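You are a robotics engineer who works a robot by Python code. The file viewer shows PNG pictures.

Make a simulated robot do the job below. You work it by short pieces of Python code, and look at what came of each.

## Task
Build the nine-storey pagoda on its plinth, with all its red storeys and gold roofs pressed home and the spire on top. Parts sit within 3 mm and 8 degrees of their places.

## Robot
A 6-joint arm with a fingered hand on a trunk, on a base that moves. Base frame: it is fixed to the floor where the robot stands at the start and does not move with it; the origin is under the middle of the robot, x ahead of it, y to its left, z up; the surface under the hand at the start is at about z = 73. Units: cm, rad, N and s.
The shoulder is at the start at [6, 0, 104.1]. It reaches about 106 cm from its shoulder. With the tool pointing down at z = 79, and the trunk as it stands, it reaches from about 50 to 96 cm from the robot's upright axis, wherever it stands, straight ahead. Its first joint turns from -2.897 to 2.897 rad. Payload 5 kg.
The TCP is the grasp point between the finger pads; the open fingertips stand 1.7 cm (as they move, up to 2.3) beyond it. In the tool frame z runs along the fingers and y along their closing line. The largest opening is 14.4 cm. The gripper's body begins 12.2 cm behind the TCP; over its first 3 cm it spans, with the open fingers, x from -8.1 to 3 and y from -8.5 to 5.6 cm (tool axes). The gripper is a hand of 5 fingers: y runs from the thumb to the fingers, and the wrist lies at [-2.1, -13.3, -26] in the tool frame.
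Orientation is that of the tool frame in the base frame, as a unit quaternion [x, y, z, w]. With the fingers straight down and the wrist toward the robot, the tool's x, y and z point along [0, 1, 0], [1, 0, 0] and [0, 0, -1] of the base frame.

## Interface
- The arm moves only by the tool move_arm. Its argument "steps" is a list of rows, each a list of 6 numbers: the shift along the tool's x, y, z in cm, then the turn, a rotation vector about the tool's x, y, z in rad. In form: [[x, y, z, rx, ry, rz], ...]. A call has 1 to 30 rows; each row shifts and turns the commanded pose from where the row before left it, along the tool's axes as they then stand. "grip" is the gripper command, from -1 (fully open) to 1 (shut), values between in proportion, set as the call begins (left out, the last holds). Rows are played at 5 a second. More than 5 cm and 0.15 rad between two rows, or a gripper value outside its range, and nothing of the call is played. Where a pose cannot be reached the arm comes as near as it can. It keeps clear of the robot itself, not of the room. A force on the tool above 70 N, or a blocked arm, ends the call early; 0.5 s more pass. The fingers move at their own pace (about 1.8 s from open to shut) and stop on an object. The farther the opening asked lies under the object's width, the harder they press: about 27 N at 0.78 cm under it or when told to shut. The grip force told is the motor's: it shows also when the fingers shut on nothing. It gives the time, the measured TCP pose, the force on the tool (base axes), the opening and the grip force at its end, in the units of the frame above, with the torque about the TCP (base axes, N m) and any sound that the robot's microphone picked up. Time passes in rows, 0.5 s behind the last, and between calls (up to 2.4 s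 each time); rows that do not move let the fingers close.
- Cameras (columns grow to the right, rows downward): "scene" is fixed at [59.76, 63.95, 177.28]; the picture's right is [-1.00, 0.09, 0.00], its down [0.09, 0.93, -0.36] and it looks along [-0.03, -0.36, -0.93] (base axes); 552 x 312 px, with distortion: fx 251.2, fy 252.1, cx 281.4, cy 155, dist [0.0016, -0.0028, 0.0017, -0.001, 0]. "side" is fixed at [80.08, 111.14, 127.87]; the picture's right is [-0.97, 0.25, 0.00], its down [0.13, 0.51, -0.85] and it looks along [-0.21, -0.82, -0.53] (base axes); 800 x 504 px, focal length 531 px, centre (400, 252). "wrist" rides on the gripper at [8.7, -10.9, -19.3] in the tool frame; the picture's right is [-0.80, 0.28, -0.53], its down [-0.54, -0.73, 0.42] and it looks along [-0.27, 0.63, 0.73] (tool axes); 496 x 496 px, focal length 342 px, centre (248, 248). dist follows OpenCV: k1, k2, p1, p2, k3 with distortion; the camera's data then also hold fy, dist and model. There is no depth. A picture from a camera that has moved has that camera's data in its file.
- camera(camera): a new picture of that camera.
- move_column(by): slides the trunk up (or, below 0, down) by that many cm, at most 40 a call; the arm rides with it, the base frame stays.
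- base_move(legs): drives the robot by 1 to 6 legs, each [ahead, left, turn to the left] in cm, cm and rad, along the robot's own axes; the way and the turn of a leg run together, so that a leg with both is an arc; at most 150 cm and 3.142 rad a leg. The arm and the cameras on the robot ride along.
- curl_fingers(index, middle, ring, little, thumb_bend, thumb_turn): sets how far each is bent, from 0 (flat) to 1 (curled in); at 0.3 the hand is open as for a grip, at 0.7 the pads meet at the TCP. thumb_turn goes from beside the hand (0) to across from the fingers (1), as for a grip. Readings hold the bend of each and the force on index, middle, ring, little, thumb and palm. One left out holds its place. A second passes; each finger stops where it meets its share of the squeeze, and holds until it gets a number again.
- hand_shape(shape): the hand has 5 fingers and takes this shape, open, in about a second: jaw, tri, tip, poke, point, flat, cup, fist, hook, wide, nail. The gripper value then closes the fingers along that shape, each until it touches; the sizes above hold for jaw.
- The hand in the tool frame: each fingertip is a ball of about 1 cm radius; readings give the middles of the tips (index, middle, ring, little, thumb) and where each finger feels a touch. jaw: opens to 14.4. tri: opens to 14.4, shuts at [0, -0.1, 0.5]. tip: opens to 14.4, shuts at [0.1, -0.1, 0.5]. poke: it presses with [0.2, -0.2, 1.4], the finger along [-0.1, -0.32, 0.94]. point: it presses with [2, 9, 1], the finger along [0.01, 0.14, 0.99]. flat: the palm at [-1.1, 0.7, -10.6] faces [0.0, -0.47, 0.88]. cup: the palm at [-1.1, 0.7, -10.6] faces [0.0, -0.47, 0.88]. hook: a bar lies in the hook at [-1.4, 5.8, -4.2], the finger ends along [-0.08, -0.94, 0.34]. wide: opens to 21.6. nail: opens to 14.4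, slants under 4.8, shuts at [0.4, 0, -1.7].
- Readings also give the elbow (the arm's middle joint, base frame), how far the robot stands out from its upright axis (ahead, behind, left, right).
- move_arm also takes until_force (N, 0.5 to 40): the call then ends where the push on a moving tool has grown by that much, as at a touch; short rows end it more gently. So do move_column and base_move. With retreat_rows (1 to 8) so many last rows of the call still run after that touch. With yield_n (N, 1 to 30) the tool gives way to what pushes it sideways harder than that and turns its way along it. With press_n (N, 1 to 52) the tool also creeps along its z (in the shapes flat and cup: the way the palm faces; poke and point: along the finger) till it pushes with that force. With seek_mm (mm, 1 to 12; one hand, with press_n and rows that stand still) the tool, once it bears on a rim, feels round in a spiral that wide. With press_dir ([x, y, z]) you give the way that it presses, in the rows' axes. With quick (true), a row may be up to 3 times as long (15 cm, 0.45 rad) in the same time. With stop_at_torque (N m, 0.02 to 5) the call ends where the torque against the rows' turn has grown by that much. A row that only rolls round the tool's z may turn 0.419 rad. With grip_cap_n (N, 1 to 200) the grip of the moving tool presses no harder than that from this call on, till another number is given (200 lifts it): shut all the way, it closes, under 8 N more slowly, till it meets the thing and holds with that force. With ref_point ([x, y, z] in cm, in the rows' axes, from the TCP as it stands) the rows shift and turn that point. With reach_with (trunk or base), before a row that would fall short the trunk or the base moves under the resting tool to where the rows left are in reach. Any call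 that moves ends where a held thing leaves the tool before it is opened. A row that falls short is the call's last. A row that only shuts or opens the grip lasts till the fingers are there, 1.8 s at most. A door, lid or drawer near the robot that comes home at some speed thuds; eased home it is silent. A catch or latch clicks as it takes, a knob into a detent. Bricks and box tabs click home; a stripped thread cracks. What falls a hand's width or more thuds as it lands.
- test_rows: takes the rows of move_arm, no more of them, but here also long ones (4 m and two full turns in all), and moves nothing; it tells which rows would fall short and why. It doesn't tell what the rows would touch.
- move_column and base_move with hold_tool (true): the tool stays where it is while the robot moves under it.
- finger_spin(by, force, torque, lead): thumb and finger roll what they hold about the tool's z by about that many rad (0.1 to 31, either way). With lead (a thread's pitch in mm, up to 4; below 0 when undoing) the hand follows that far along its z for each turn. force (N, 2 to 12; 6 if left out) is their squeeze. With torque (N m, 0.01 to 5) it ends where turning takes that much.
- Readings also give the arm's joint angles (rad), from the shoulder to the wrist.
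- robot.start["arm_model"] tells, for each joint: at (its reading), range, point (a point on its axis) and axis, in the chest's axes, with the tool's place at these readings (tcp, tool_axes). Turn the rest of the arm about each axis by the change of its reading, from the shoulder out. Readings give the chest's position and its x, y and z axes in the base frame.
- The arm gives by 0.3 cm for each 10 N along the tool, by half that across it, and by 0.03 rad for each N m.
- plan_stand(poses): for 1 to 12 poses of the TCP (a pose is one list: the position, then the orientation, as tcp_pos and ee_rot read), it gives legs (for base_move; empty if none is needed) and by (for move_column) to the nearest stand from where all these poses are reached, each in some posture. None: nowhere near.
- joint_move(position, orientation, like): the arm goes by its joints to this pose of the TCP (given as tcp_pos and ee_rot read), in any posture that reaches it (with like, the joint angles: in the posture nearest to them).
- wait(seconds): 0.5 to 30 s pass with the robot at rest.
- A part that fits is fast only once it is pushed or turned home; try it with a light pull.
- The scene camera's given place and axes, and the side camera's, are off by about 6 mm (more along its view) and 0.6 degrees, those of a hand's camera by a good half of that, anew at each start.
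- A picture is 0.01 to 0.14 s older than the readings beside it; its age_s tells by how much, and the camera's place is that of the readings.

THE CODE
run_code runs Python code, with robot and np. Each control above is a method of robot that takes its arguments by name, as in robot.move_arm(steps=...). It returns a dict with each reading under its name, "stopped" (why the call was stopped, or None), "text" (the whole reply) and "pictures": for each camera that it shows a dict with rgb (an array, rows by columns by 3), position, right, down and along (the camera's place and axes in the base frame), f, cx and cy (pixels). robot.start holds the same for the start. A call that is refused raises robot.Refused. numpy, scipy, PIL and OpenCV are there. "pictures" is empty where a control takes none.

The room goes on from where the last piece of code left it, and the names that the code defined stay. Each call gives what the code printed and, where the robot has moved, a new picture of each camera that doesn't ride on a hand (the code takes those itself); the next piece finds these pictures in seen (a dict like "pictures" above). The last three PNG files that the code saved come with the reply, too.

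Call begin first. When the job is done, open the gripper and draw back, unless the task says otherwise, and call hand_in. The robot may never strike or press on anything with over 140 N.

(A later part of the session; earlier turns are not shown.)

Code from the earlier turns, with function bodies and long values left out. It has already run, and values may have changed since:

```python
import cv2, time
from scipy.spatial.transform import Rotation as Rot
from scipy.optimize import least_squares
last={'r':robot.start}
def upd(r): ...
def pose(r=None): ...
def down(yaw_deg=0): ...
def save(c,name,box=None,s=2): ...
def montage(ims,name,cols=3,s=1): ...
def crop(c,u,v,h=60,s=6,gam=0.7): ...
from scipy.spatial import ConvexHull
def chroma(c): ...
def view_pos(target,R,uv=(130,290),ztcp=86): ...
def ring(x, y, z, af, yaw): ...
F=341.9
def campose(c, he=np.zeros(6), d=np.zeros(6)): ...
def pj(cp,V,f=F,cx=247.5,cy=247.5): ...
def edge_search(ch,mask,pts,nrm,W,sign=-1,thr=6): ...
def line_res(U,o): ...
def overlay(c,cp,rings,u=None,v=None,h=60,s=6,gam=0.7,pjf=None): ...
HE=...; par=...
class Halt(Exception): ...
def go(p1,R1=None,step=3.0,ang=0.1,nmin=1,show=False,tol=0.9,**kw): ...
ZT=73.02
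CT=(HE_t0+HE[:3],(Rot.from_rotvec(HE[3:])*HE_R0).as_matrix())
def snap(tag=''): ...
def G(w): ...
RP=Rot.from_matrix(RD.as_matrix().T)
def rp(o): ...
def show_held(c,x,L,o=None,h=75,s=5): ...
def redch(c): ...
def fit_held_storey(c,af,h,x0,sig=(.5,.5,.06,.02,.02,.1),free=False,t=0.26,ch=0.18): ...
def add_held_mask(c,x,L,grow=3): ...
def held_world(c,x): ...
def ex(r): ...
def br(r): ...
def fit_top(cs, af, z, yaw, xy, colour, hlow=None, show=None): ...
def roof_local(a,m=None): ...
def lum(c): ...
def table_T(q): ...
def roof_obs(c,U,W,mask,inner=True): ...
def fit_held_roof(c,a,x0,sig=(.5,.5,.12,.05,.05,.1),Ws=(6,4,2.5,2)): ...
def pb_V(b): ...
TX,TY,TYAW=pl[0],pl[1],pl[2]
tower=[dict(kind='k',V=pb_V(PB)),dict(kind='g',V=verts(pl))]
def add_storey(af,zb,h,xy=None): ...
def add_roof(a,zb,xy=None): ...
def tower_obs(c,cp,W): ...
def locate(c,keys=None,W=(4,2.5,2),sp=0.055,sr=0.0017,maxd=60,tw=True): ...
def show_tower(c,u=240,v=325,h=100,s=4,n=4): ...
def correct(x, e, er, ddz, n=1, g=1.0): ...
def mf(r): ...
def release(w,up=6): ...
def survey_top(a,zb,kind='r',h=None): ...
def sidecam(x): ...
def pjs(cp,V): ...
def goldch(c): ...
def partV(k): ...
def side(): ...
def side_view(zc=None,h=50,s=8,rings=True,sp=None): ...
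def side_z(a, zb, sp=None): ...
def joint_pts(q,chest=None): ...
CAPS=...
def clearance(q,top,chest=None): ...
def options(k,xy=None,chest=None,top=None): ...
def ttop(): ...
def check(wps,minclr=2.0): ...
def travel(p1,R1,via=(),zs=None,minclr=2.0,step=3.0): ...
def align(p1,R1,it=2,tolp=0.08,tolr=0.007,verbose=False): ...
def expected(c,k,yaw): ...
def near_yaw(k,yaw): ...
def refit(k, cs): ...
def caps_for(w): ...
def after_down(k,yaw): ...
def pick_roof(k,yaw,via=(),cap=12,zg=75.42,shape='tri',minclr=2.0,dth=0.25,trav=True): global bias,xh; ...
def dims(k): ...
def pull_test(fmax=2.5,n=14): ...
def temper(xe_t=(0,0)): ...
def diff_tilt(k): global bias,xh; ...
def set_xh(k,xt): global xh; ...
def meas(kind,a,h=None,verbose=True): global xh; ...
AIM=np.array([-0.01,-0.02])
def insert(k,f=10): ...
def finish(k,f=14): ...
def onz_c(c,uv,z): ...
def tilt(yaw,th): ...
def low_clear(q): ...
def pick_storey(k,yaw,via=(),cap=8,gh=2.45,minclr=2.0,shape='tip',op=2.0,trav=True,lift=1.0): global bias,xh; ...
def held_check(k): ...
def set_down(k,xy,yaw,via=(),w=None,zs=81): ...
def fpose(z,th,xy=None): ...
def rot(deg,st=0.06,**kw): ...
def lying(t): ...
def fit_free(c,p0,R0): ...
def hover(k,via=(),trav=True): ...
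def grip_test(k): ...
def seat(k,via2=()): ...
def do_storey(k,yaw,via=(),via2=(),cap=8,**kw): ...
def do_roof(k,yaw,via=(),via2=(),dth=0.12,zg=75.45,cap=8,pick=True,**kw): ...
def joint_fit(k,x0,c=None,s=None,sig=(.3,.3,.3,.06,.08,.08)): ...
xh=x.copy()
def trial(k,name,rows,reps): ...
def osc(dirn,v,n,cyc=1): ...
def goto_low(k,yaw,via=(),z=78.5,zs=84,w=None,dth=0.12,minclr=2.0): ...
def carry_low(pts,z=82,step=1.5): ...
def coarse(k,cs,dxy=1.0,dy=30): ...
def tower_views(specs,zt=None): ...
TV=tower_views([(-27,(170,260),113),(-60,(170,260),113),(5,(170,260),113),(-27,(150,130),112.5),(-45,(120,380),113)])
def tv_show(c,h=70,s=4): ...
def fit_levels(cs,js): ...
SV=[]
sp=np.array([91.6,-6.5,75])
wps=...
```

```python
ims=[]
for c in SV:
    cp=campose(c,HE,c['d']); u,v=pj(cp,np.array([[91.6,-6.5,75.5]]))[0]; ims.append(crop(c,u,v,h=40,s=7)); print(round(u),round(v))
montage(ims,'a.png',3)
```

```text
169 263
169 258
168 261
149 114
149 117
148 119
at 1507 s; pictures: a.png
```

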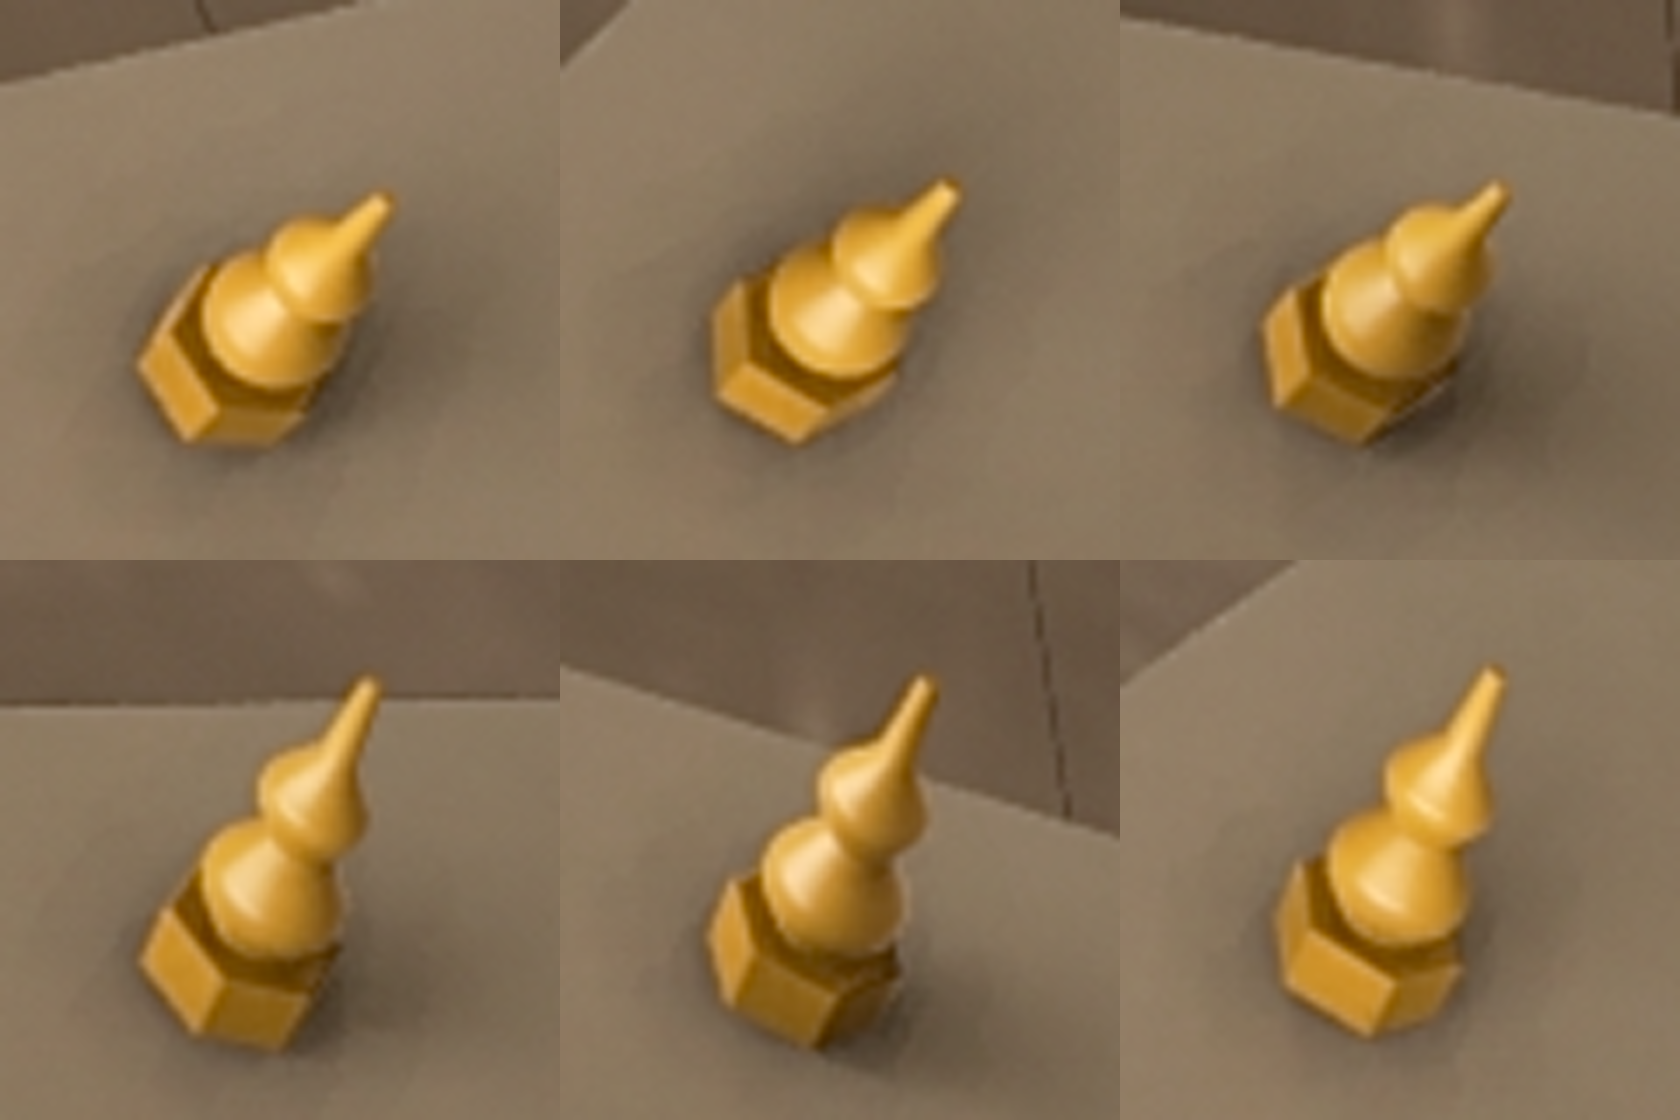

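```python
print(RP.as_matrix(), AIM, CT)
```

```text
[[ 0.  1.  0.]
 [ 1.  0.  0.]
 [ 0.  0. -1.]] [-0.01 -0.02] (array([  8.77149181, -10.82066323, -19.3810535 ]), array([[-0.79294688, -0.54588665, -0.27063444],
       [ 0.28281473, -0.72319123,  0.63008751],
       [-0.53967682,  0.42308652,  0.72783702]]))
at 1507 s; pictures: none, as the robot has not moved
```

```python
NC=20
def circ(r,z): a=np.arange(NC)*2*np.pi/NC; r=r/np.cos(np.pi/NC)**0.67; return np.c_[r*np.cos(a),r*np.sin(a),np.full(NC,z)]
# shape: af,hf, then (r,z) pairs
SP0=np.array([2.18,1.2, 0.65,1.3, 1.0,2.05, 0.97,2.35, 0.45,3.15, 0.72,3.85, 0.3,4.7, 0.12,6.2])
def spire_local(m=None):
    m=SP if m is None else m
    return np.r_[ring(0,0,0,m[0],0),ring(0,0,m[1],m[0],0),np.concatenate([circ(m[i],m[i+1]) for i in range(2,len(m),2)])]
NR=(len(SP0)-2)//2
PIECES=[np.arange(12)]+[12+np.arange(i*NC,(i+2)*NC) for i in range(NR-1)]
def union_obs(c,U,W,ch,mask,thr=6,pieces=None):
    hs=[pc[ConvexHull(U[pc]).vertices] for pc in PIECES]; polys=[U[h].astype(np.float32) for h in hs]; out=[]
    for i,h in enumerate(hs):
        if pieces is not None and i not in pieces: continue
        cen=U[h].mean(0)
        for a,b in zip(h,np.roll(h,-1)):
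            L=np.linalg.norm(U[b]-U[a])
            if L<1.2: continue
            if i==0:
                if L<4.5: continue
                n=max(1,int((L-3)/2)); fr=(1.5+(L-3)*(np.arange(n)+.5)/n)/L
            else: n=max(1,int(L/2.2)); fr=(np.arange(n)+.5)/n
            pts=U[a]+fr[:,None]*(U[b]-U[a]); t=(U[b]-U[a])/L; nr=np.array([t[1],-t[0]])
            if nr@(U[a]-cen)<0: nr=-nr; a,b=b,a
            ok0=np.array([all(cv2.pointPolygonTest(polys[j],tuple(map(float,p_+1.5*nr)),True)<-1.2 for j in range(len(hs)) if j!=i) for p_ in pts])
            if not ok0.any(): continue
            E,ok=edge_search(ch,mask,pts,np.tile(nr,(n,1)),W,-1,thr); out+=[(a,b,e[0],e[1]) for e in E[ok&ok0]]
    return np.array(out)
def spire_world(q,m): return np.r_[q[:2],ZT]+Rot.from_euler('z',q[2],degrees=True).apply(spire_local(m))
SP=SP0.copy(); cps=[campose(c,HE,c['d']) for c in SV]
# coarse: triangulate the tip and one foot corner
def tri(uvs):
    A=np.zeros((3,3));b=np.zeros(3)
    for cp,(u,v) in uvs:
        d=cp[1]@np.array([(u-247.5)/F,(v-247.5)/F,1]); d/=np.linalg.norm(d); P=np.eye(3)-np.outer(d,d); A+=P;b+=P@cp[0]
    return np.linalg.solve(A,b)
cen=[pj(cp,np.array([[91.6,-6.5,75.5]]))[0].astype(int) for cp in cps]
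def px(i,X,Y): return (cps[i],(cen[i][0]-40+(X-560*(i%3)+.5)/7-.5,cen[i][1]-40+(Y-560*(i//3)+.5)/7-.5))
tip=tri([px(0,381,201),px(1,948,190),px(2,1497,189),px(3,370,683),px(4,923,684),px(5,1494,674)]); print('tip',tip)
cor=tri([px(0,189,443),px(1,716,397),px(2,1358,443),px(3,202,1037),px(4,813,1048),px(5,1287,988)]); print('corner',cor)
print(np.degrees(np.arctan2(cor[1]-tip[1],cor[0]-tip[0]))-30)
```

```text
tip [91.44927855 -6.43057976 78.7031417 ]
corner [91.74581563 -7.00535335 70.95319319]
-92.70989465283274
at 1507 s; pictures: none, as the robot has not moved
```

```python
SP=SP0.copy(); SP[-1]=5.7; SP[-3]=4.4; SP[-5]=3.6; SP[-7]=2.95; SP[-9]=2.2; SP[-11]=1.95
res_=[]
for yw in range(0,60,5):
    q=np.array([tip[0],tip[1],yw]); tot=[]
    for c,cp in zip(SV,cps):
        U=pj(cp,spire_world(q,SP)); o=union_obs(c,U,4,chroma(c),c['mask'],pieces=[0]); 
        if len(o): tot+=list(abs(line_res(U,o)))
    res_.append((np.mean(np.minimum(tot,3)),yw,len(tot)))
print([(round(a,2),b,n) for a,b,n in res_])
q=np.array([tip[0],tip[1],min(res_)[1]],float); m=SP.copy(); m0=SP.copy(); dd=np.zeros((len(SV),2))
for W in (4,3,2.5,2,2):
    obs=[union_obs(c,pj(cp,spire_world(q,m))+dd[i],W,chroma(c),c['mask']) for i,(c,cp) in enumerate(zip(SV,cps))]
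    def res(t):
        V=spire_world(t[:3],t[3:3+len(m)]); d=t[3+len(m):].reshape(-1,2)
        r=np.concatenate([line_res(pj(cp,V)+d[i],o) for i,(cp,o) in enumerate(zip(cps,obs))])/0.4
        return np.r_[np.sign(r)*np.sqrt(np.log1p(r**2)),(t[3:3+len(m)]-m0)/0.2,d.ravel()/0.5]
    s=least_squares(res,np.r_[q,m,dd.ravel()]); q=s.x[:3]; m=s.x[3:3+len(m)]; dd=s.x[3+len(m):].reshape(-1,2)
print(q.round(2),m.round(2),dd.round(1),[len(o) for o in obs])
def show_spire(c,U,o,h=40,s=7,cen=None):
    u,v=(U.mean(0) if cen is None else np.array(cen)).astype(int); im=crop(c,u,v,h,s).copy(); T=lambda P:((P-[u-h,v-h]+0.5)*s-0.5)
    for idx in [np.arange(6),np.arange(6,12)]+[12+np.arange(i*NC,(i+1)*NC) for i in range(NR)]:
        cv2.polylines(im,[(T(U[idx])*16).round().astype(np.int32)],True,(0,255,255),1,cv2.LINE_AA,4)
    for e in o: cv2.circle(im,tuple(int(round(z)) for z in T(e[2:4])),1,(255,0,0),-1)
    return im
montage([show_spire(c,pj(cp,spire_world(q,m))+dd[i],obs[i]) for i,(c,cp) in enumerate(zip(SV,cps))],'a.png',3)
qs=q.copy(); SPf=m.copy()
```

```text
[(np.float64(0.77), 0, 108), (np.float64(0.83), 5, 106), (np.float64(0.86), 10, 104), (np.float64(0.82), 15, 105), (np.float64(0.79), 20, 106), (np.float64(0.7), 25, 110), (np.float64(0.63), 30, 107), (np.float64(0.63), 35, 108), (np.float64(0.57), 40, 106), (np.float64(0.59), 45, 108), (np.float64(0.65), 50, 108), (np.float64(0.69), 55, 109)]
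[91.46 -6.46 39.94] [2.14 1.22 0.65 1.3  0.94 1.9  0.89 2.15 0.54 2.79 0.69 3.63 0.28 4.48 0.16 5.7 ] [[-0.1  0.7]
 [ 0.3 -0.3]
 [ 0.5 -0.9]
 [-0.2  0.6]
 [-0.2  0.1]
 [ 0.2 -0.6]] [56, 56, 56, 61, 61, 63]
at 1507 s; pictures: a.png
```

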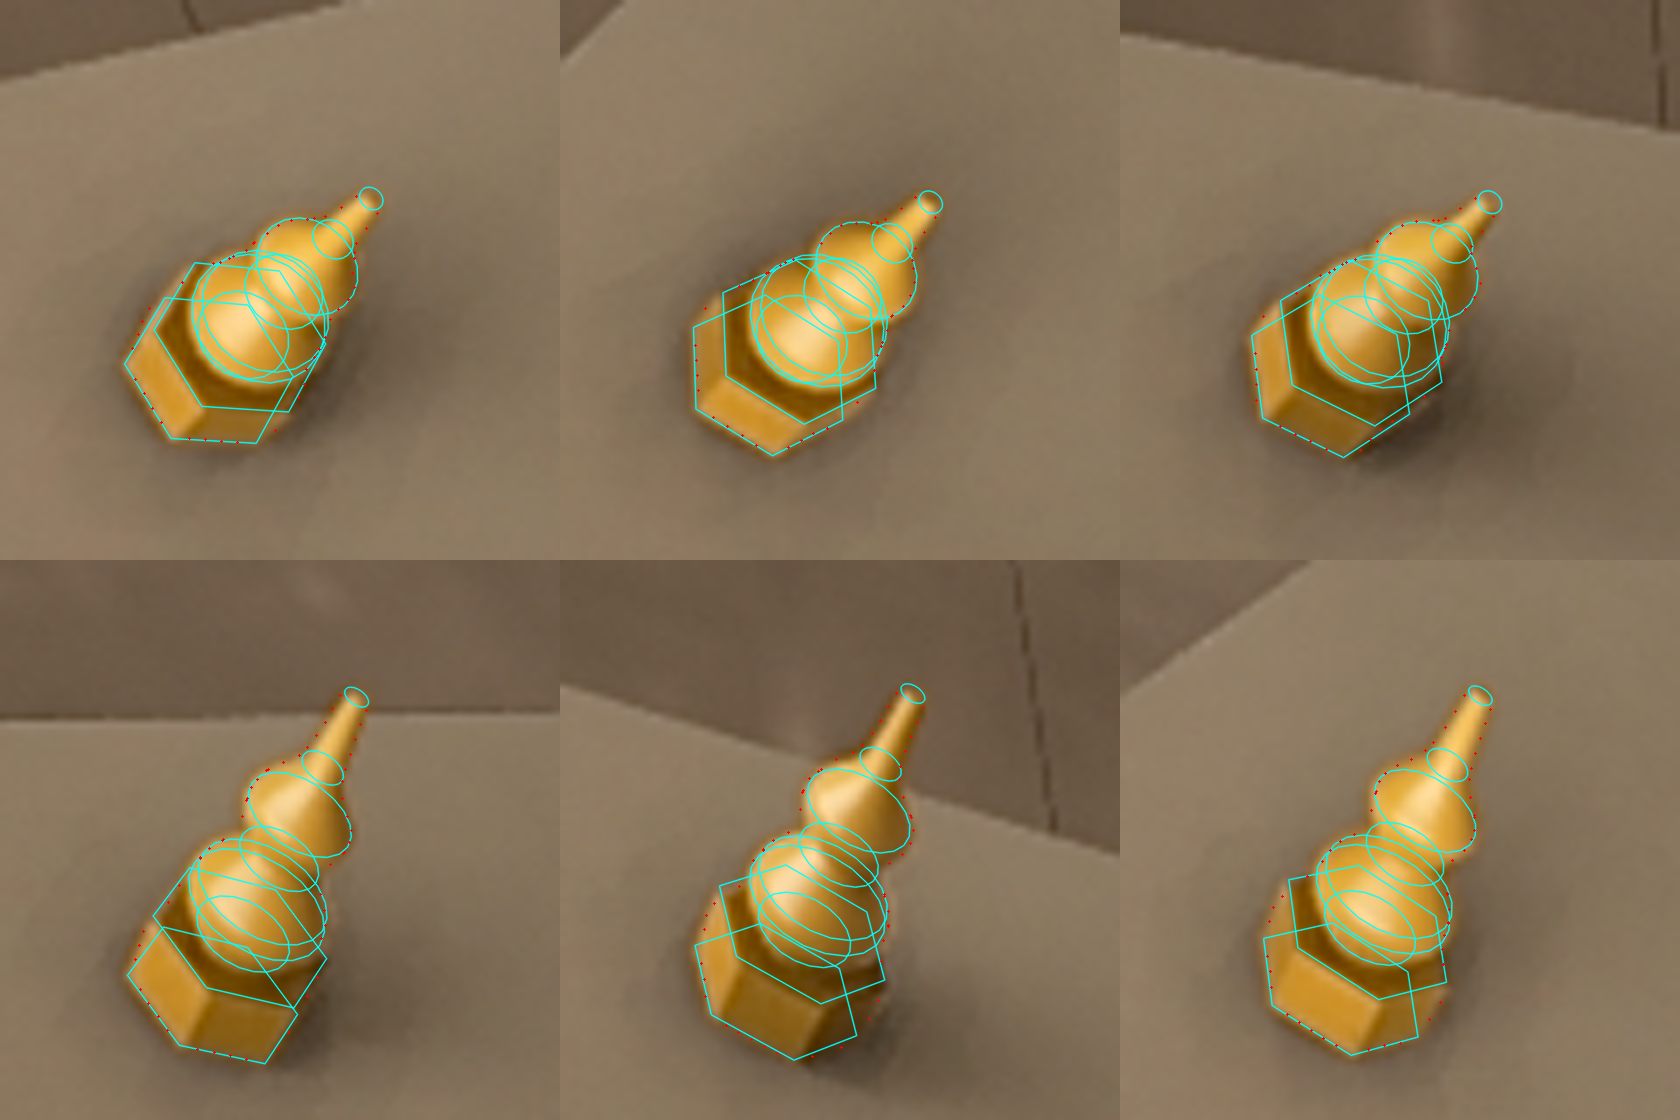

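```python
def foot_top_obs(c,U,W,mask,thr=5):
    # top edges of the foot's faces that look at the camera (bright side face, dark top)
    out=[]; cen=U[6:12].mean(0); bulb=U[12:12+3*NC]; poly=bulb[ConvexHull(bulb).vertices].astype(np.float32)
    for i in range(6):
        a,b=6+i,6+(i+1)%6; L=np.linalg.norm(U[b]-U[a]); t=(U[b]-U[a])/L; nr=np.array([t[1],-t[0]])
        if nr@(U[a]-cen)<0: nr=-nr; a,b=b,a
        if nr@(U[a-6]-U[a])<3 or L<6: continue
        n=max(1,int((L-4)/2)); pts=U[a]+((2+(L-4)*(np.arange(n)+.5)/n)/L)[:,None]*(U[b]-U[a])
        ok0=np.array([cv2.pointPolygonTest(poly,tuple(map(float,p_)),True)<-2 for p_ in pts])
        E,ok=edge_search(lum(c),mask,pts,np.tile(nr,(n,1)),W,1,thr); out+=[(a,b,e[0],e[1]) for e in E[ok&ok0]]
    return np.array(out).reshape(-1,4)
q=qs.copy(); m=SPf.copy(); m[1]=1.08; m[0]=2.18; m0=m.copy()
for W in (2.5,2,2):
    obs=[]
    for i,(c,cp) in enumerate(zip(SV,cps)):
        U=pj(cp,spire_world(q,m))+dd[i]; obs.append(np.r_[union_obs(c,U,W,chroma(c),c['mask']),foot_top_obs(c,U,W,c['mask'])])
    s=least_squares(res,np.r_[q,m,dd.ravel()]); q=s.x[:3]; m=s.x[3:3+len(m)]; dd=s.x[3+len(m):].reshape(-1,2)
print(q.round(2),m.round(2),dd.round(1),[len(o) for o in obs])
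montage([show_spire(c,pj(cp,spire_world(q,m))+dd[i],obs[i]) for i,(c,cp) in enumerate(zip(SV,cps))],'a.png',3)
qs=q.copy(); SP=m.copy(); par['spire']=np.r_[qs,par['spire'][3:]]
k='sH'
goto_low(k,-48,via=[(78,8,-60)],z=79)
im=pick_storey(k,-48,cap=8.5,gh=2.24,trav=False); save(im,'c.png',s=1)
if abs(xh[5])>0.07 or abs(xh[3:5]).max()>0.06 or abs(xh[:2]).max()>0.3: raise Halt('odd grip')
```

```text
[91.46 -6.46 39.8 ] [2.13 1.21 0.65 1.3  0.95 1.88 0.88 2.17 0.53 2.75 0.69 3.62 0.27 4.5  0.16 5.7 ] [[-0.1  0.7]
 [ 0.3 -0.4]
 [ 0.5 -0.9]
 [-0.3  0.7]
 [-0.2  0.2]
 [ 0.1 -0.6]] [65, 64, 64, 69, 69, 71]
{'q': array([-0.16,  0.84,  0.  ,  1.32, -1.05,  0.9 ,  1.31]), 'marg': np.float64(1.12), 'sing': np.float64(0.9), 'err': np.float64(0.0), 'clr': (19.3, 10)}
  aligned 1 [0.07 0.11 0.16] [ 1. -1. -3.]
  aligned 1 [-0.05 -0.02  0.04] [-3.  5.  5.]
grip p=[83.05  8.22 75.2 ] F=[0.02, -0.02, 0.19] T=[-0.04, 0.0, -0.05] w=2.24 ff=[8.1, 0.1, 0.0, 0.1, 8.1, 0.0]  touch: [[0.11, 1.21, 0.59], -, -, -, [0.01, -1.38, 0.37]]
lift p=[83.15  8.43 76.2 ] F=[0.08, 0.12, 0.28] T=[0.0, 0.01, 0.01] w=2.24 ff=[8.3, 0.1, 0.0, 0.0, 8.2, 0.0]  touch: [[0.18, 1.17, 0.6], -, -, -, [0.1, -1.43, 0.46]]
exp [-0.061 -0.024  2.203  0.001 -0.005 -0.005] fit [-0.069 -0.11   2.209  0.003 -0.009 -0.   ] mad 0.11 42
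at 1521 s; pictures: scene, side, a.png, c.png
```

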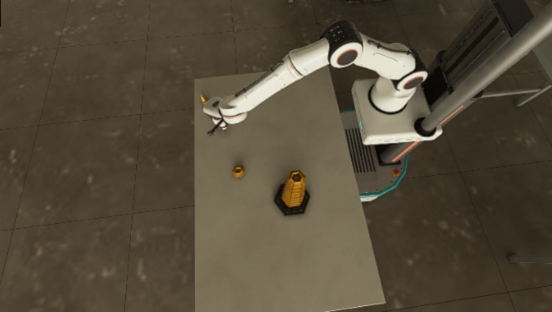

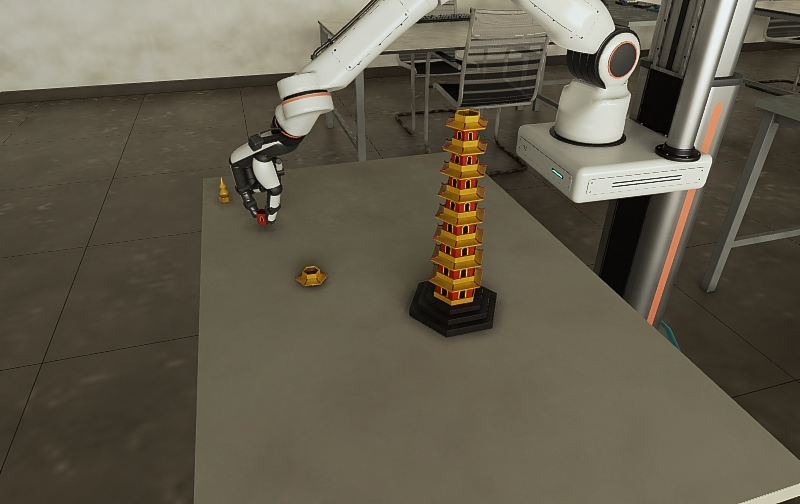

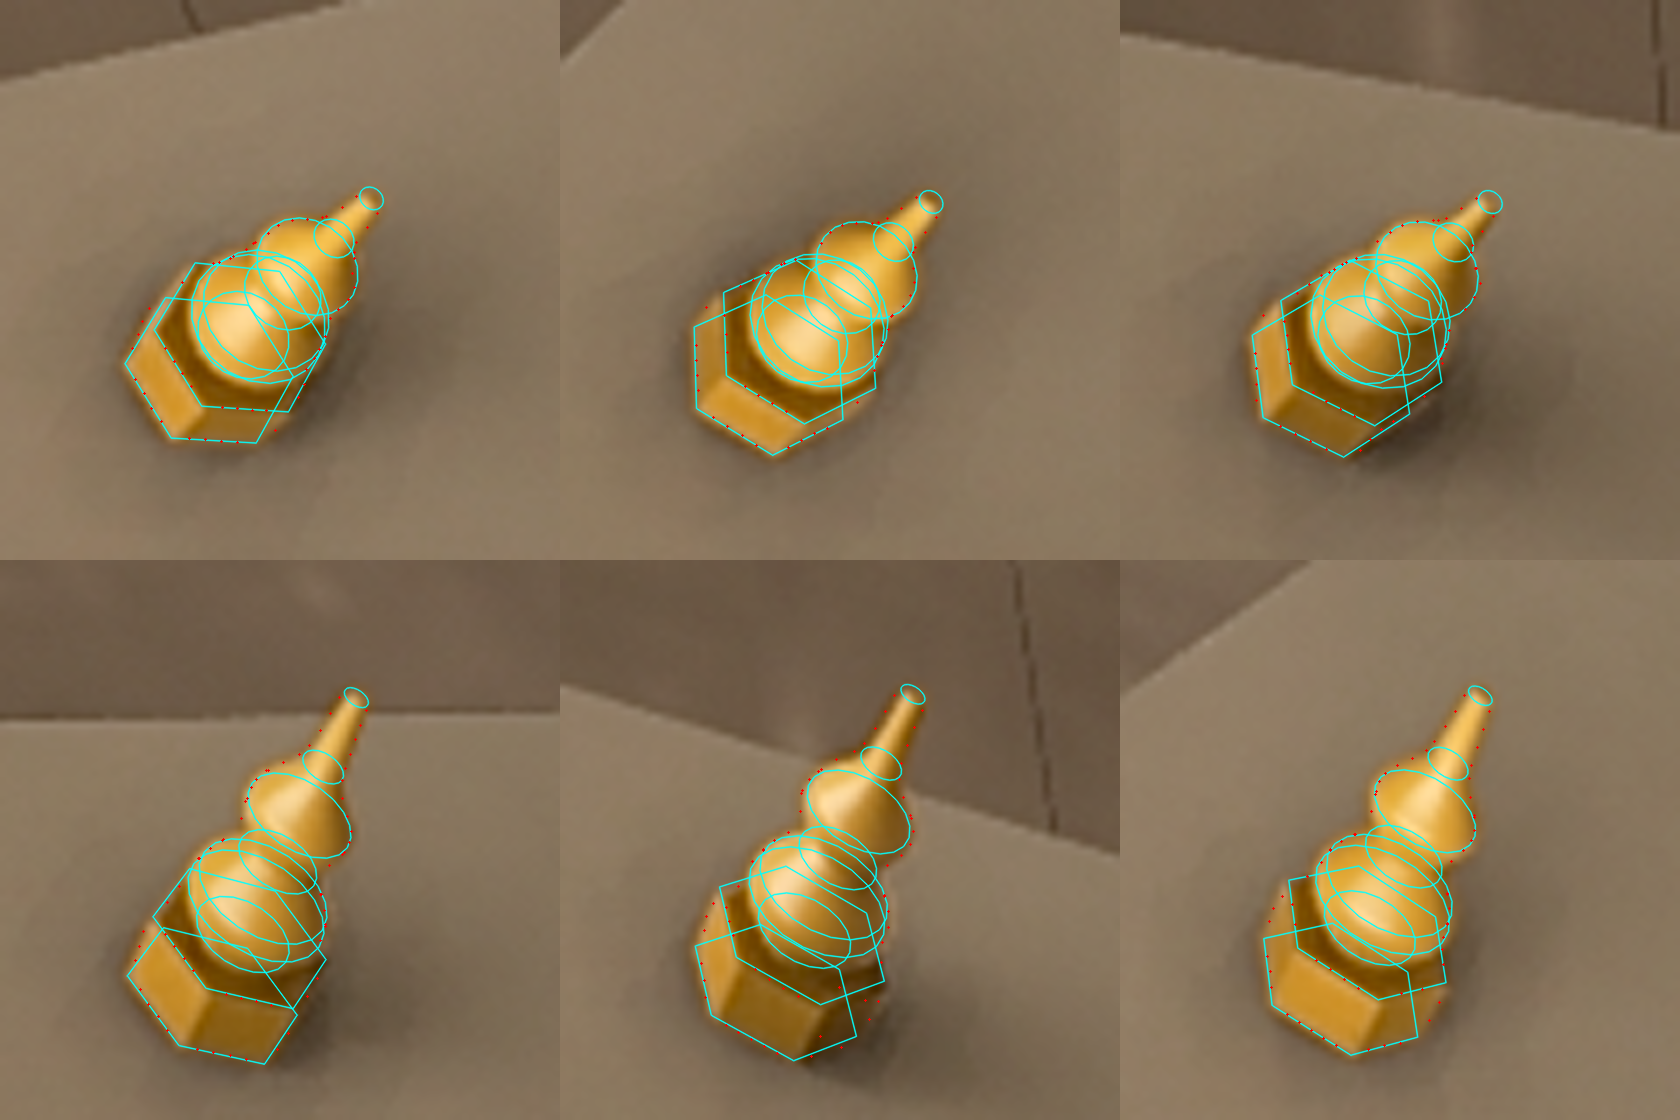

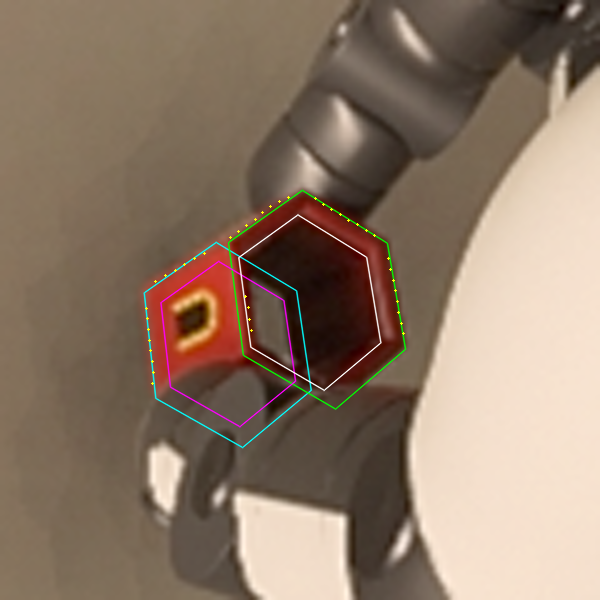

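```python
upd(robot.wait(seconds=3)); held_check(k)
grip_test(k); temper()
carry_low([(65,16,-50)],z=79.5)
d=held_check(k)
if abs(d[5])>0.04 or np.linalg.norm(d[:2])>0.12 or abs(d[2])>0.06: raise Halt('creep')
e=hover(k,[(57,33,-36)]); print(e)
```

```text
moved [-0.041  0.04   0.005  0.003 -0.009 -0.018] mad 0.12 2.26 ff=[8.3, 0.0, 0.1, 0.1, 8.2, 0.1]  touch: [[-0.05, 1.27, 0.61], -, -, -, [0.0, -1.31, 0.4]] [0.03, 1.97, 0.58] [0.01, -2.19, 0.39]
  moved [-0.04   0.044  0.004  0.003 -0.009 -0.02 ] mad 0.1 2.26 ff=[8.2, 0.0, 0.0, 0.0, 8.2, 0.0]  touch: [[0.03, 1.29, 0.71], -, -, -, [0.04, -1.32, 0.4]] [0.03, 1.97, 0.58] [0.01, -2.19, 0.39]
{'q': array([-0.37,  0.48,  0.  ,  1.94, -1.21,  0.88,  1.76]), 'marg': np.float64(0.63), 'sing': np.float64(0.86), 'err': np.float64(0.0), 'clr': (10.4, 9)}
  moved [ 0.007  0.054  0.011  0.004 -0.001 -0.005] mad 0.15 2.29 ff=[8.4, 0.0, 0.0, 0.0, 8.3, 0.0]  touch: [[0.01, 1.3, 0.59], -, -, -, [-0.01, -1.29, 0.36]] [0.03, 1.97, 0.58] [0.01, -2.19, 0.39]
inhand [-0.058 -0.04   2.21   0.002 -0.007 -0.021] mad 0.13 part [ 53.54  44.72 110.03] err [-0.14  0.15] [  3.   2. -19.] d [-0.07 -0.11  0.  ] n [75, 23, 4, 5, 6, 7, 19]
inhand [-0.047 -0.052  2.206  0.002 -0.01  -0.017] mad 0.15 part [ 53.32  44.96 107.82] err [ 0.08 -0.08] [ 6. -1. -7.] d [-0.01 -0.01 -0.03] n [78, 24, 4, 6, 5, 6, 12]
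inhand [-0.035 -0.059  2.205  0.002 -0.007 -0.015] mad 0.14 part [ 53.41  44.83 106.74] err [-0.01  0.04] [ 3. -0.  6.] d [ 0.03  0.03 -0.04] n [78, 24, 5, 6, 7, 10]
0.029033287182591596
at 1546 s; pictures: scene, side, a.png
```

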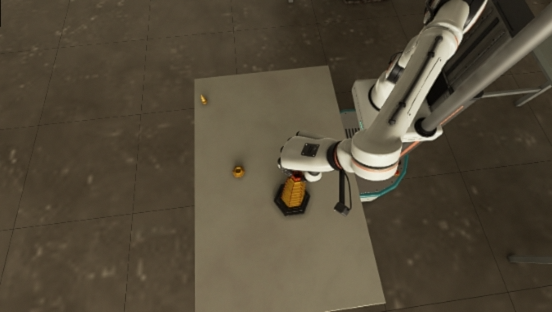

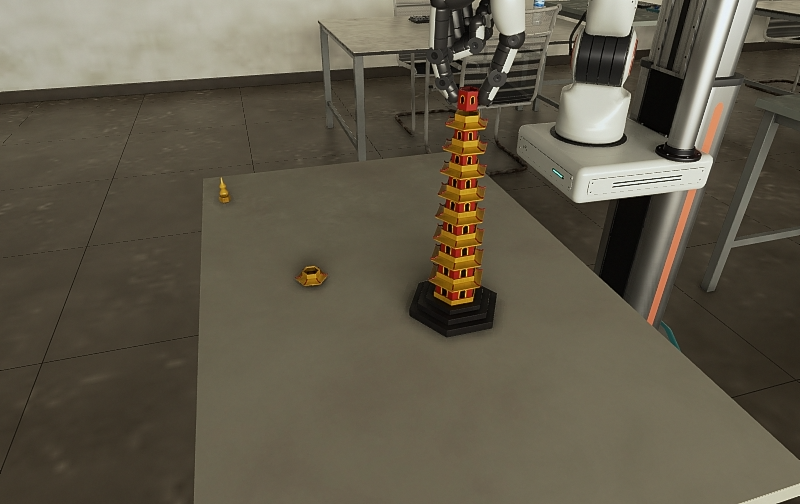

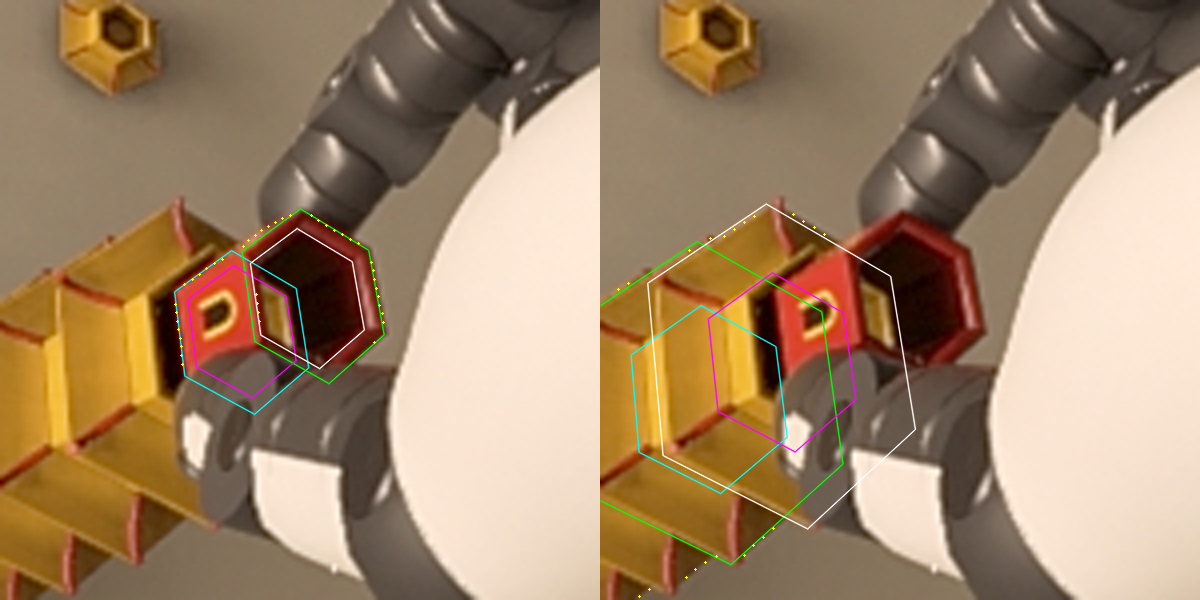

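```python
ok,zb=insert(k,f=8)
if ok: finish(k,f=11)
else: save(side_view(zc=ttop()),'b.png',s=1)
```

```text
touch p=[ 53.33  44.91 107.41] F=[-0.4, 0.5, 1.0] T=[0.0, 0.02, 0.03] w=2.14 ff=[7.8, 0.1, 0.0, 0.1, 7.7, 0.0] STOP:stopped in row 21: the force on the tool changed by as much  touch: [[0.06, 1.38, 0.6], -, -, -, [0.1, -1.23, 0.48]] | heard: snap
  base z ~ 105.13 rim 106.09
press p=[ 53.48  44.96 107.37] F=[-0.01, 0.13, 7.37] T=[-0.02, -0.01, 0.01] w=2.02 ff=[8.8, 0.0, 0.1, 0.1, 8.5, 0.0]  touch: [[-0.1, 1.35, 0.65], -, -, -, [0.0, -1.23, 0.38]]
  base z ~ 105.09 want 105.29 snap True
press2 p=[ 53.53  44.93 107.32] F=[0.04, 0.16, 10.1] T=[-0.01, -0.04, -0.01] w=2.04 ff=[9.2, 0.0, 0.0, 0.0, 8.9, 0.1]  touch: [[0.01, 1.29, 0.58], -, -, -, [0.0, -1.36, 0.36]]
pull [(0.05, 6.2), (0.21, 3.2), (0.25, 0.6), (0.16, -1.6), (0.19, -2.9)] HELD
rel p=[ 53.5  44.9 107.5] F=[0.08, 0.09, -0.37] T=[-0.01, 0.02, 0.01] w=4.63 ff=[0.1, 0.0, 0.0, 0.0, 0.1, 0.0]  
d [-0.06  0.01 -0.05] top 107.73
at 1564 s; pictures: scene, side, b.png
```

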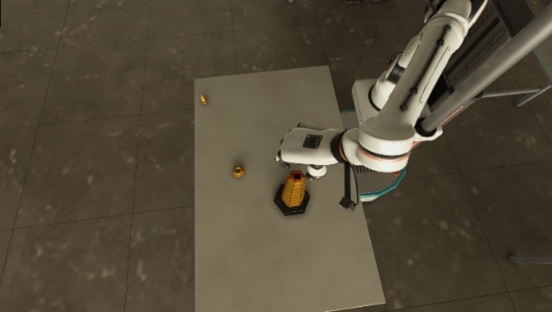

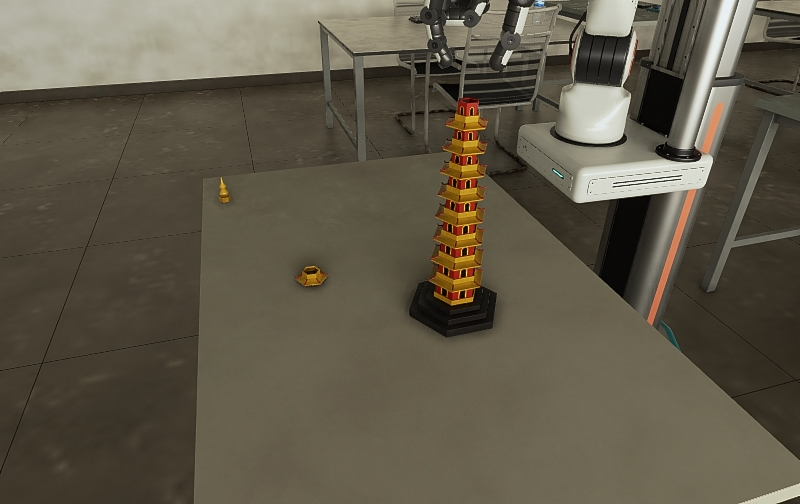

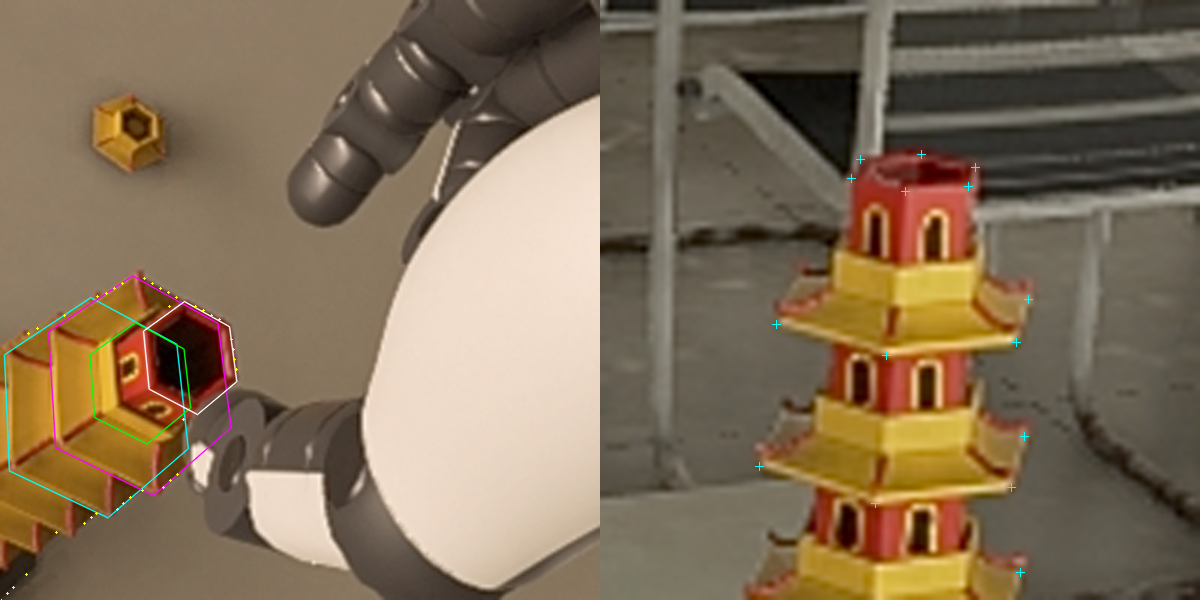

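```python
k='rH'
print(options(k,top=ttop()))
p0,R0=pose()
q=par[k]; Rg=down(near_yaw(k,-33))
wps=[(np.r_[p0[:2],115],R0),([66,24,115],down(-35)),([74,20,100],down(-33)),([76,22,86],down(-33))]; print(check(wps))
print(check(wps+[([q[0],q[1],82],Rg),([q[0],q[1],75.3],Rg)]))
for p,R in wps: go(p,R)
upd(robot.move_arm(steps=[[0]*6],grip=G(5.1))); CAPS[:5]=caps_for(5.1)
go([75.8,27,83],Rg,step=1.5)
print(clearance(np.array(last['r']['joint angles']),ttop()))
sc=robot.camera(camera='scene')['pictures']['scene']['rgb']; save(cv2.resize(sc[110:230,200:360],None,fx=6,fy=6,interpolation=cv2.INTER_CUBIC),'a.png',s=1)
```

```text
['yaw -33 (rel -51) e0.0 m1.12 j5 0.86 clr (2.9, 10)', 'yaw 27 (rel 9) e0.0 m0.96 j5 0.22 clr (6.1, 9)', 'yaw 87 (rel 69) e0.0 m0.90 j5 1.21 clr (16.6, 0)']
{'q': array([-0.36,  0.59,  0.  ,  1.57, -1.03,  0.85,  1.25]), 'marg': np.float64(0.99), 'sing': np.float64(0.85), 'err': np.float64(0.0), 'clr': (5.3, 3)}
{'q': array([-0.49,  0.83,  0.  ,  1.45, -1.13,  0.86,  1.5 ]), 'marg': np.float64(0.99), 'sing': np.float64(0.85), 'err': np.float64(0.0), 'clr': (2.9, 10)}
(6.9, 10)
at 1572 s; pictures: scene, side, a.png
```

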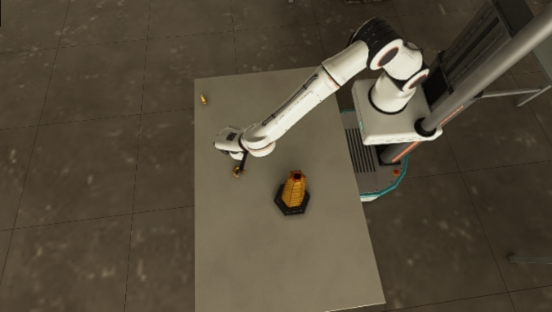

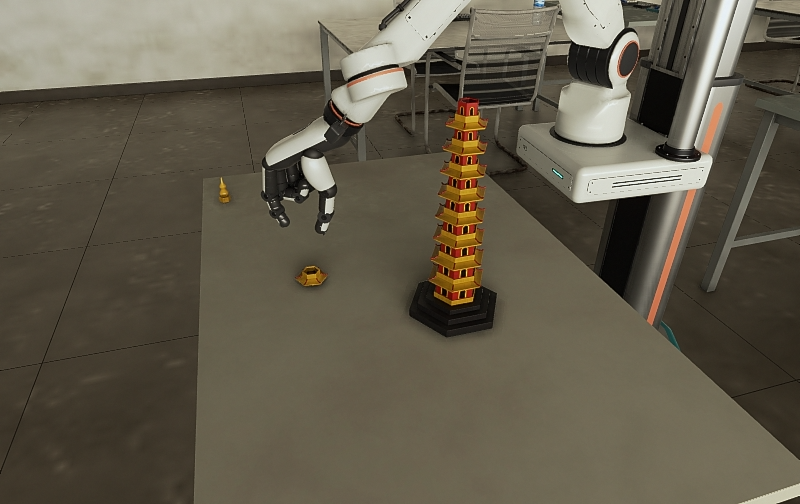

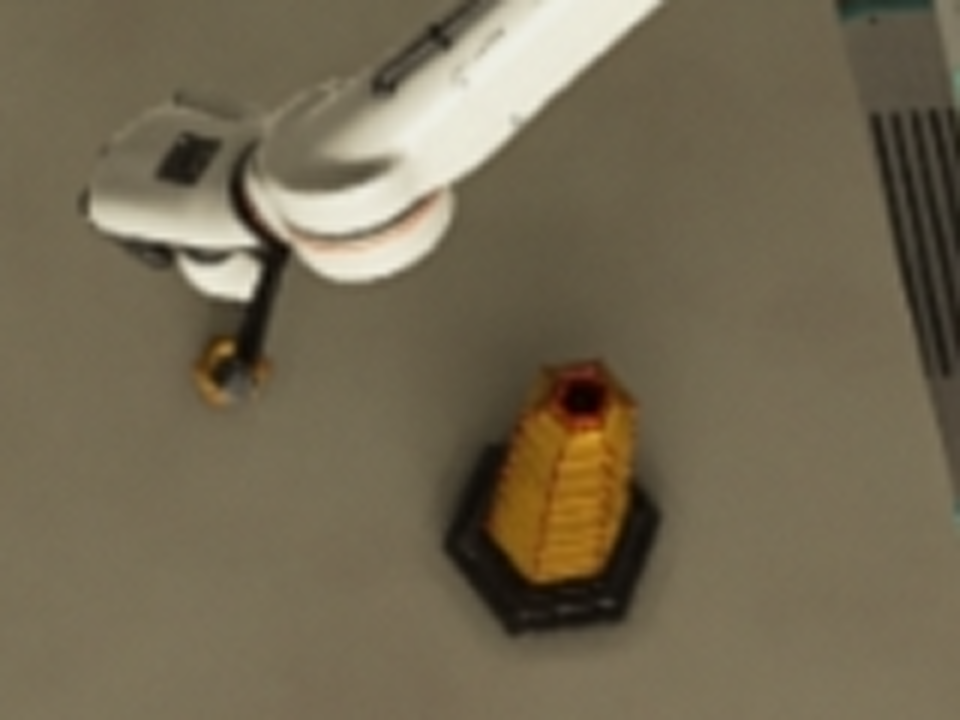

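```python
goto_low(k,-33,zs=82)
im=pick_roof(k,-33,shape='tip',dth=0.12,zg=75.41,cap=12.5,trav=False); save(im,'c.png',s=1)
xe,xt=diff_tilt(k); print(xe.round(3),xt.round(3),last['r']['finger_force'])
print(last['r']['fingertips'])
```

```text
{'q': array([-0.51,  0.78,  0.  ,  1.46, -1.14,  0.91,  1.48]), 'marg': np.float64(1.06), 'sing': np.float64(0.89), 'err': np.float64(0.0), 'clr': (2.5, 10)}
  aligned 0 [-0.05  0.06 -0.04] [-0. -5.  2.]
  aligned 1 [ 0.05 -0.02  0.04] [2. 4. 2.]
bias [ 0.015  0.019  0.001  0.    -0.001  0.008]
grip p=[75.54 30.95 75.41] F=[-0.28, 0.29, 0.44] T=[0.01, -0.03, -0.01] w=2.29 ff=[12.1, 0.0, 0.0, 0.0, 12.2, 0.0]  touch: [[0.06, 1.4, 0.6], -, -, -, [-0.01, -1.39, 0.43]]
lift p=[75.51 30.91 76.09] F=[0.06, 0.03, -0.33] T=[0.05, 0.01, 0.0] w=2.29 ff=[12.1, 0.0, 0.0, 0.1, 12.1, 0.1]  touch: [[0.15, 1.4, 0.5], -, -, -, [-0.02, -1.38, 0.35]]
exp [ 0.007 -0.019  2.348  0.032 -0.001 -0.002] fit [-0.069 -0.132  2.351  0.029 -0.008 -0.019] mad 0.27 76
free [-0.094 -0.105  2.401  0.031 -0.018 -0.018]
before-exp [ 0.002 -0.031 -0.01   0.058 -0.036  0.023] after-before [-0.07  -0.061  0.021 -0.058  0.02  -0.032] true est [-0.063 -0.08   2.369 -0.026  0.02  -0.034]
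[ 0.007 -0.019  2.348  0.032 -0.001 -0.002] [-0.063 -0.08   2.369 -0.026  0.02  -0.034] 11.7
[[0.1, 2.06, 0.61], [-1.26, -0.3, -8.41], [-3.59, -0.62, -9.37], [-5.15, -0.68, -10.02], [0.01, -2.21, 0.41]]
at 1584 s; pictures: scene, side, c.png
```

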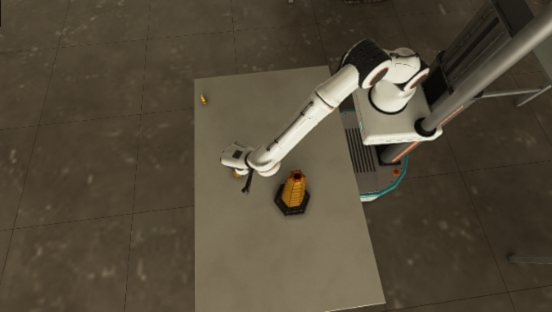

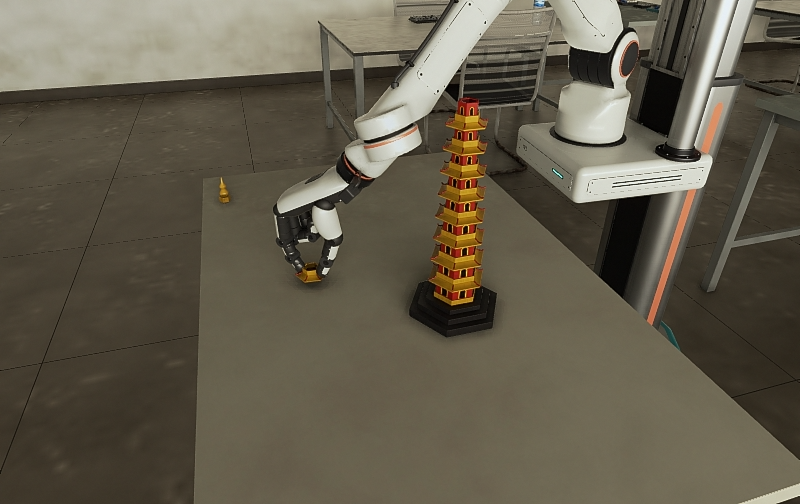

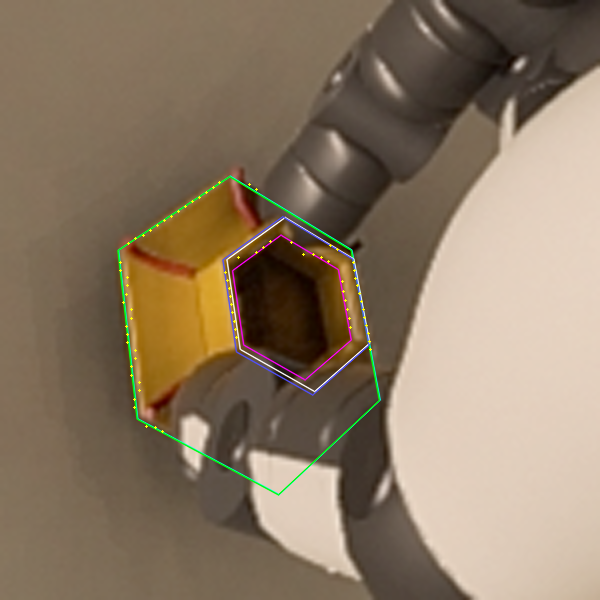

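```python
xt[3:5]=0.35*xt[3:5]+0.65*xe[3:5]; set_xh(k,xt)
upd(robot.wait(seconds=4)); d=held_check(k)
if abs(d[5])>0.04 or np.linalg.norm(d[:2])>0.12 or abs(d[2])>0.06: raise Halt('creep')
carry_low([(73,21,-38)],z=77.5)
grip_test(k)
carry_low([(66,17,-45)],z=79.5)
d=held_check(k)
if abs(d[5])>0.04 or np.linalg.norm(d[:2])>0.12 or abs(d[2])>0.06: raise Halt('creep')
e=hover(k,[(57,33,-36)]); print(e)
```

```text
xh [-0.068 -0.102  2.37   0.012  0.006 -0.031]
  moved [-0.    -0.005  0.001 -0.    -0.003  0.003] mad 0.29 2.28 ff=[12.0, 0.0, 0.1, 0.0, 11.7, 0.1]  touch: [[0.11, 1.4, 0.59], -, -, -, [-0.05, -1.43, 0.5]] [0.0, 2.05, 0.63] [0.01, -2.21, 0.41]
{'q': array([-0.38,  0.67,  0.  ,  1.68, -1.18,  0.79,  1.58]), 'marg': np.float64(0.89), 'sing': np.float64(0.79), 'err': np.float64(0.0), 'clr': (2.2, 10)}
  moved [-0.039  0.075  0.009  0.001 -0.001 -0.003] mad 0.35 2.2 ff=[11.6, 0.0, 0.0, 0.0, 11.7, 0.0]  touch: [[0.0, 1.48, 0.65], -, -, -, [-0.14, -1.43, 0.49]] [0.07, 2.23, 0.54] [-0.06, -2.17, 0.38]
{'q': array([-0.37,  0.49,  0.  ,  1.92, -1.22,  0.83,  1.72]), 'marg': np.float64(0.64), 'sing': np.float64(0.81), 'err': np.float64(0.0), 'clr': (9.5, 9)}
  moved [0.033 0.047 0.01  0.001 0.    0.031] mad 0.45 2.24 ff=[11.7, 0.1, 0.0, 0.1, 12.0, 0.0]  touch: [[0.03, 1.53, 0.63], -, -, -, [-0.03, -1.47, 0.39]] [0.09, 2.07, 0.56] [0.16, -2.25, 0.46]
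inhand [ 0.004 -0.094  2.372  0.012  0.005 -0.027] mad 0.24 part [ 53.35  44.93 111.76] err [ 0.05 -0.06] [ 0. -8.  6.] d [-0.01  0.02 -0.01] n [72, 21, 4, 4, 14]
inhand [ 0.075 -0.038  2.373  0.012  0.007 -0.025] mad 0.23 part [ 53.46  44.89 109.61] err [-0.07 -0.02] [-2. -1.  7.] d [-0.01 -0.01 -0.01] n [75, 23, 4, 8, 7]
inhand [ 0.018 -0.066  2.37   0.012  0.005 -0.027] mad 0.21 part [ 53.44  44.87 108.07] err [-0.04  0.  ] [ 1. -1. -2.] d [-0.03 -0.07  0.02] n [77, 23, 4, 7, 4]
0.053769880668820325
at 1609 s; pictures: scene, side, a.png
```

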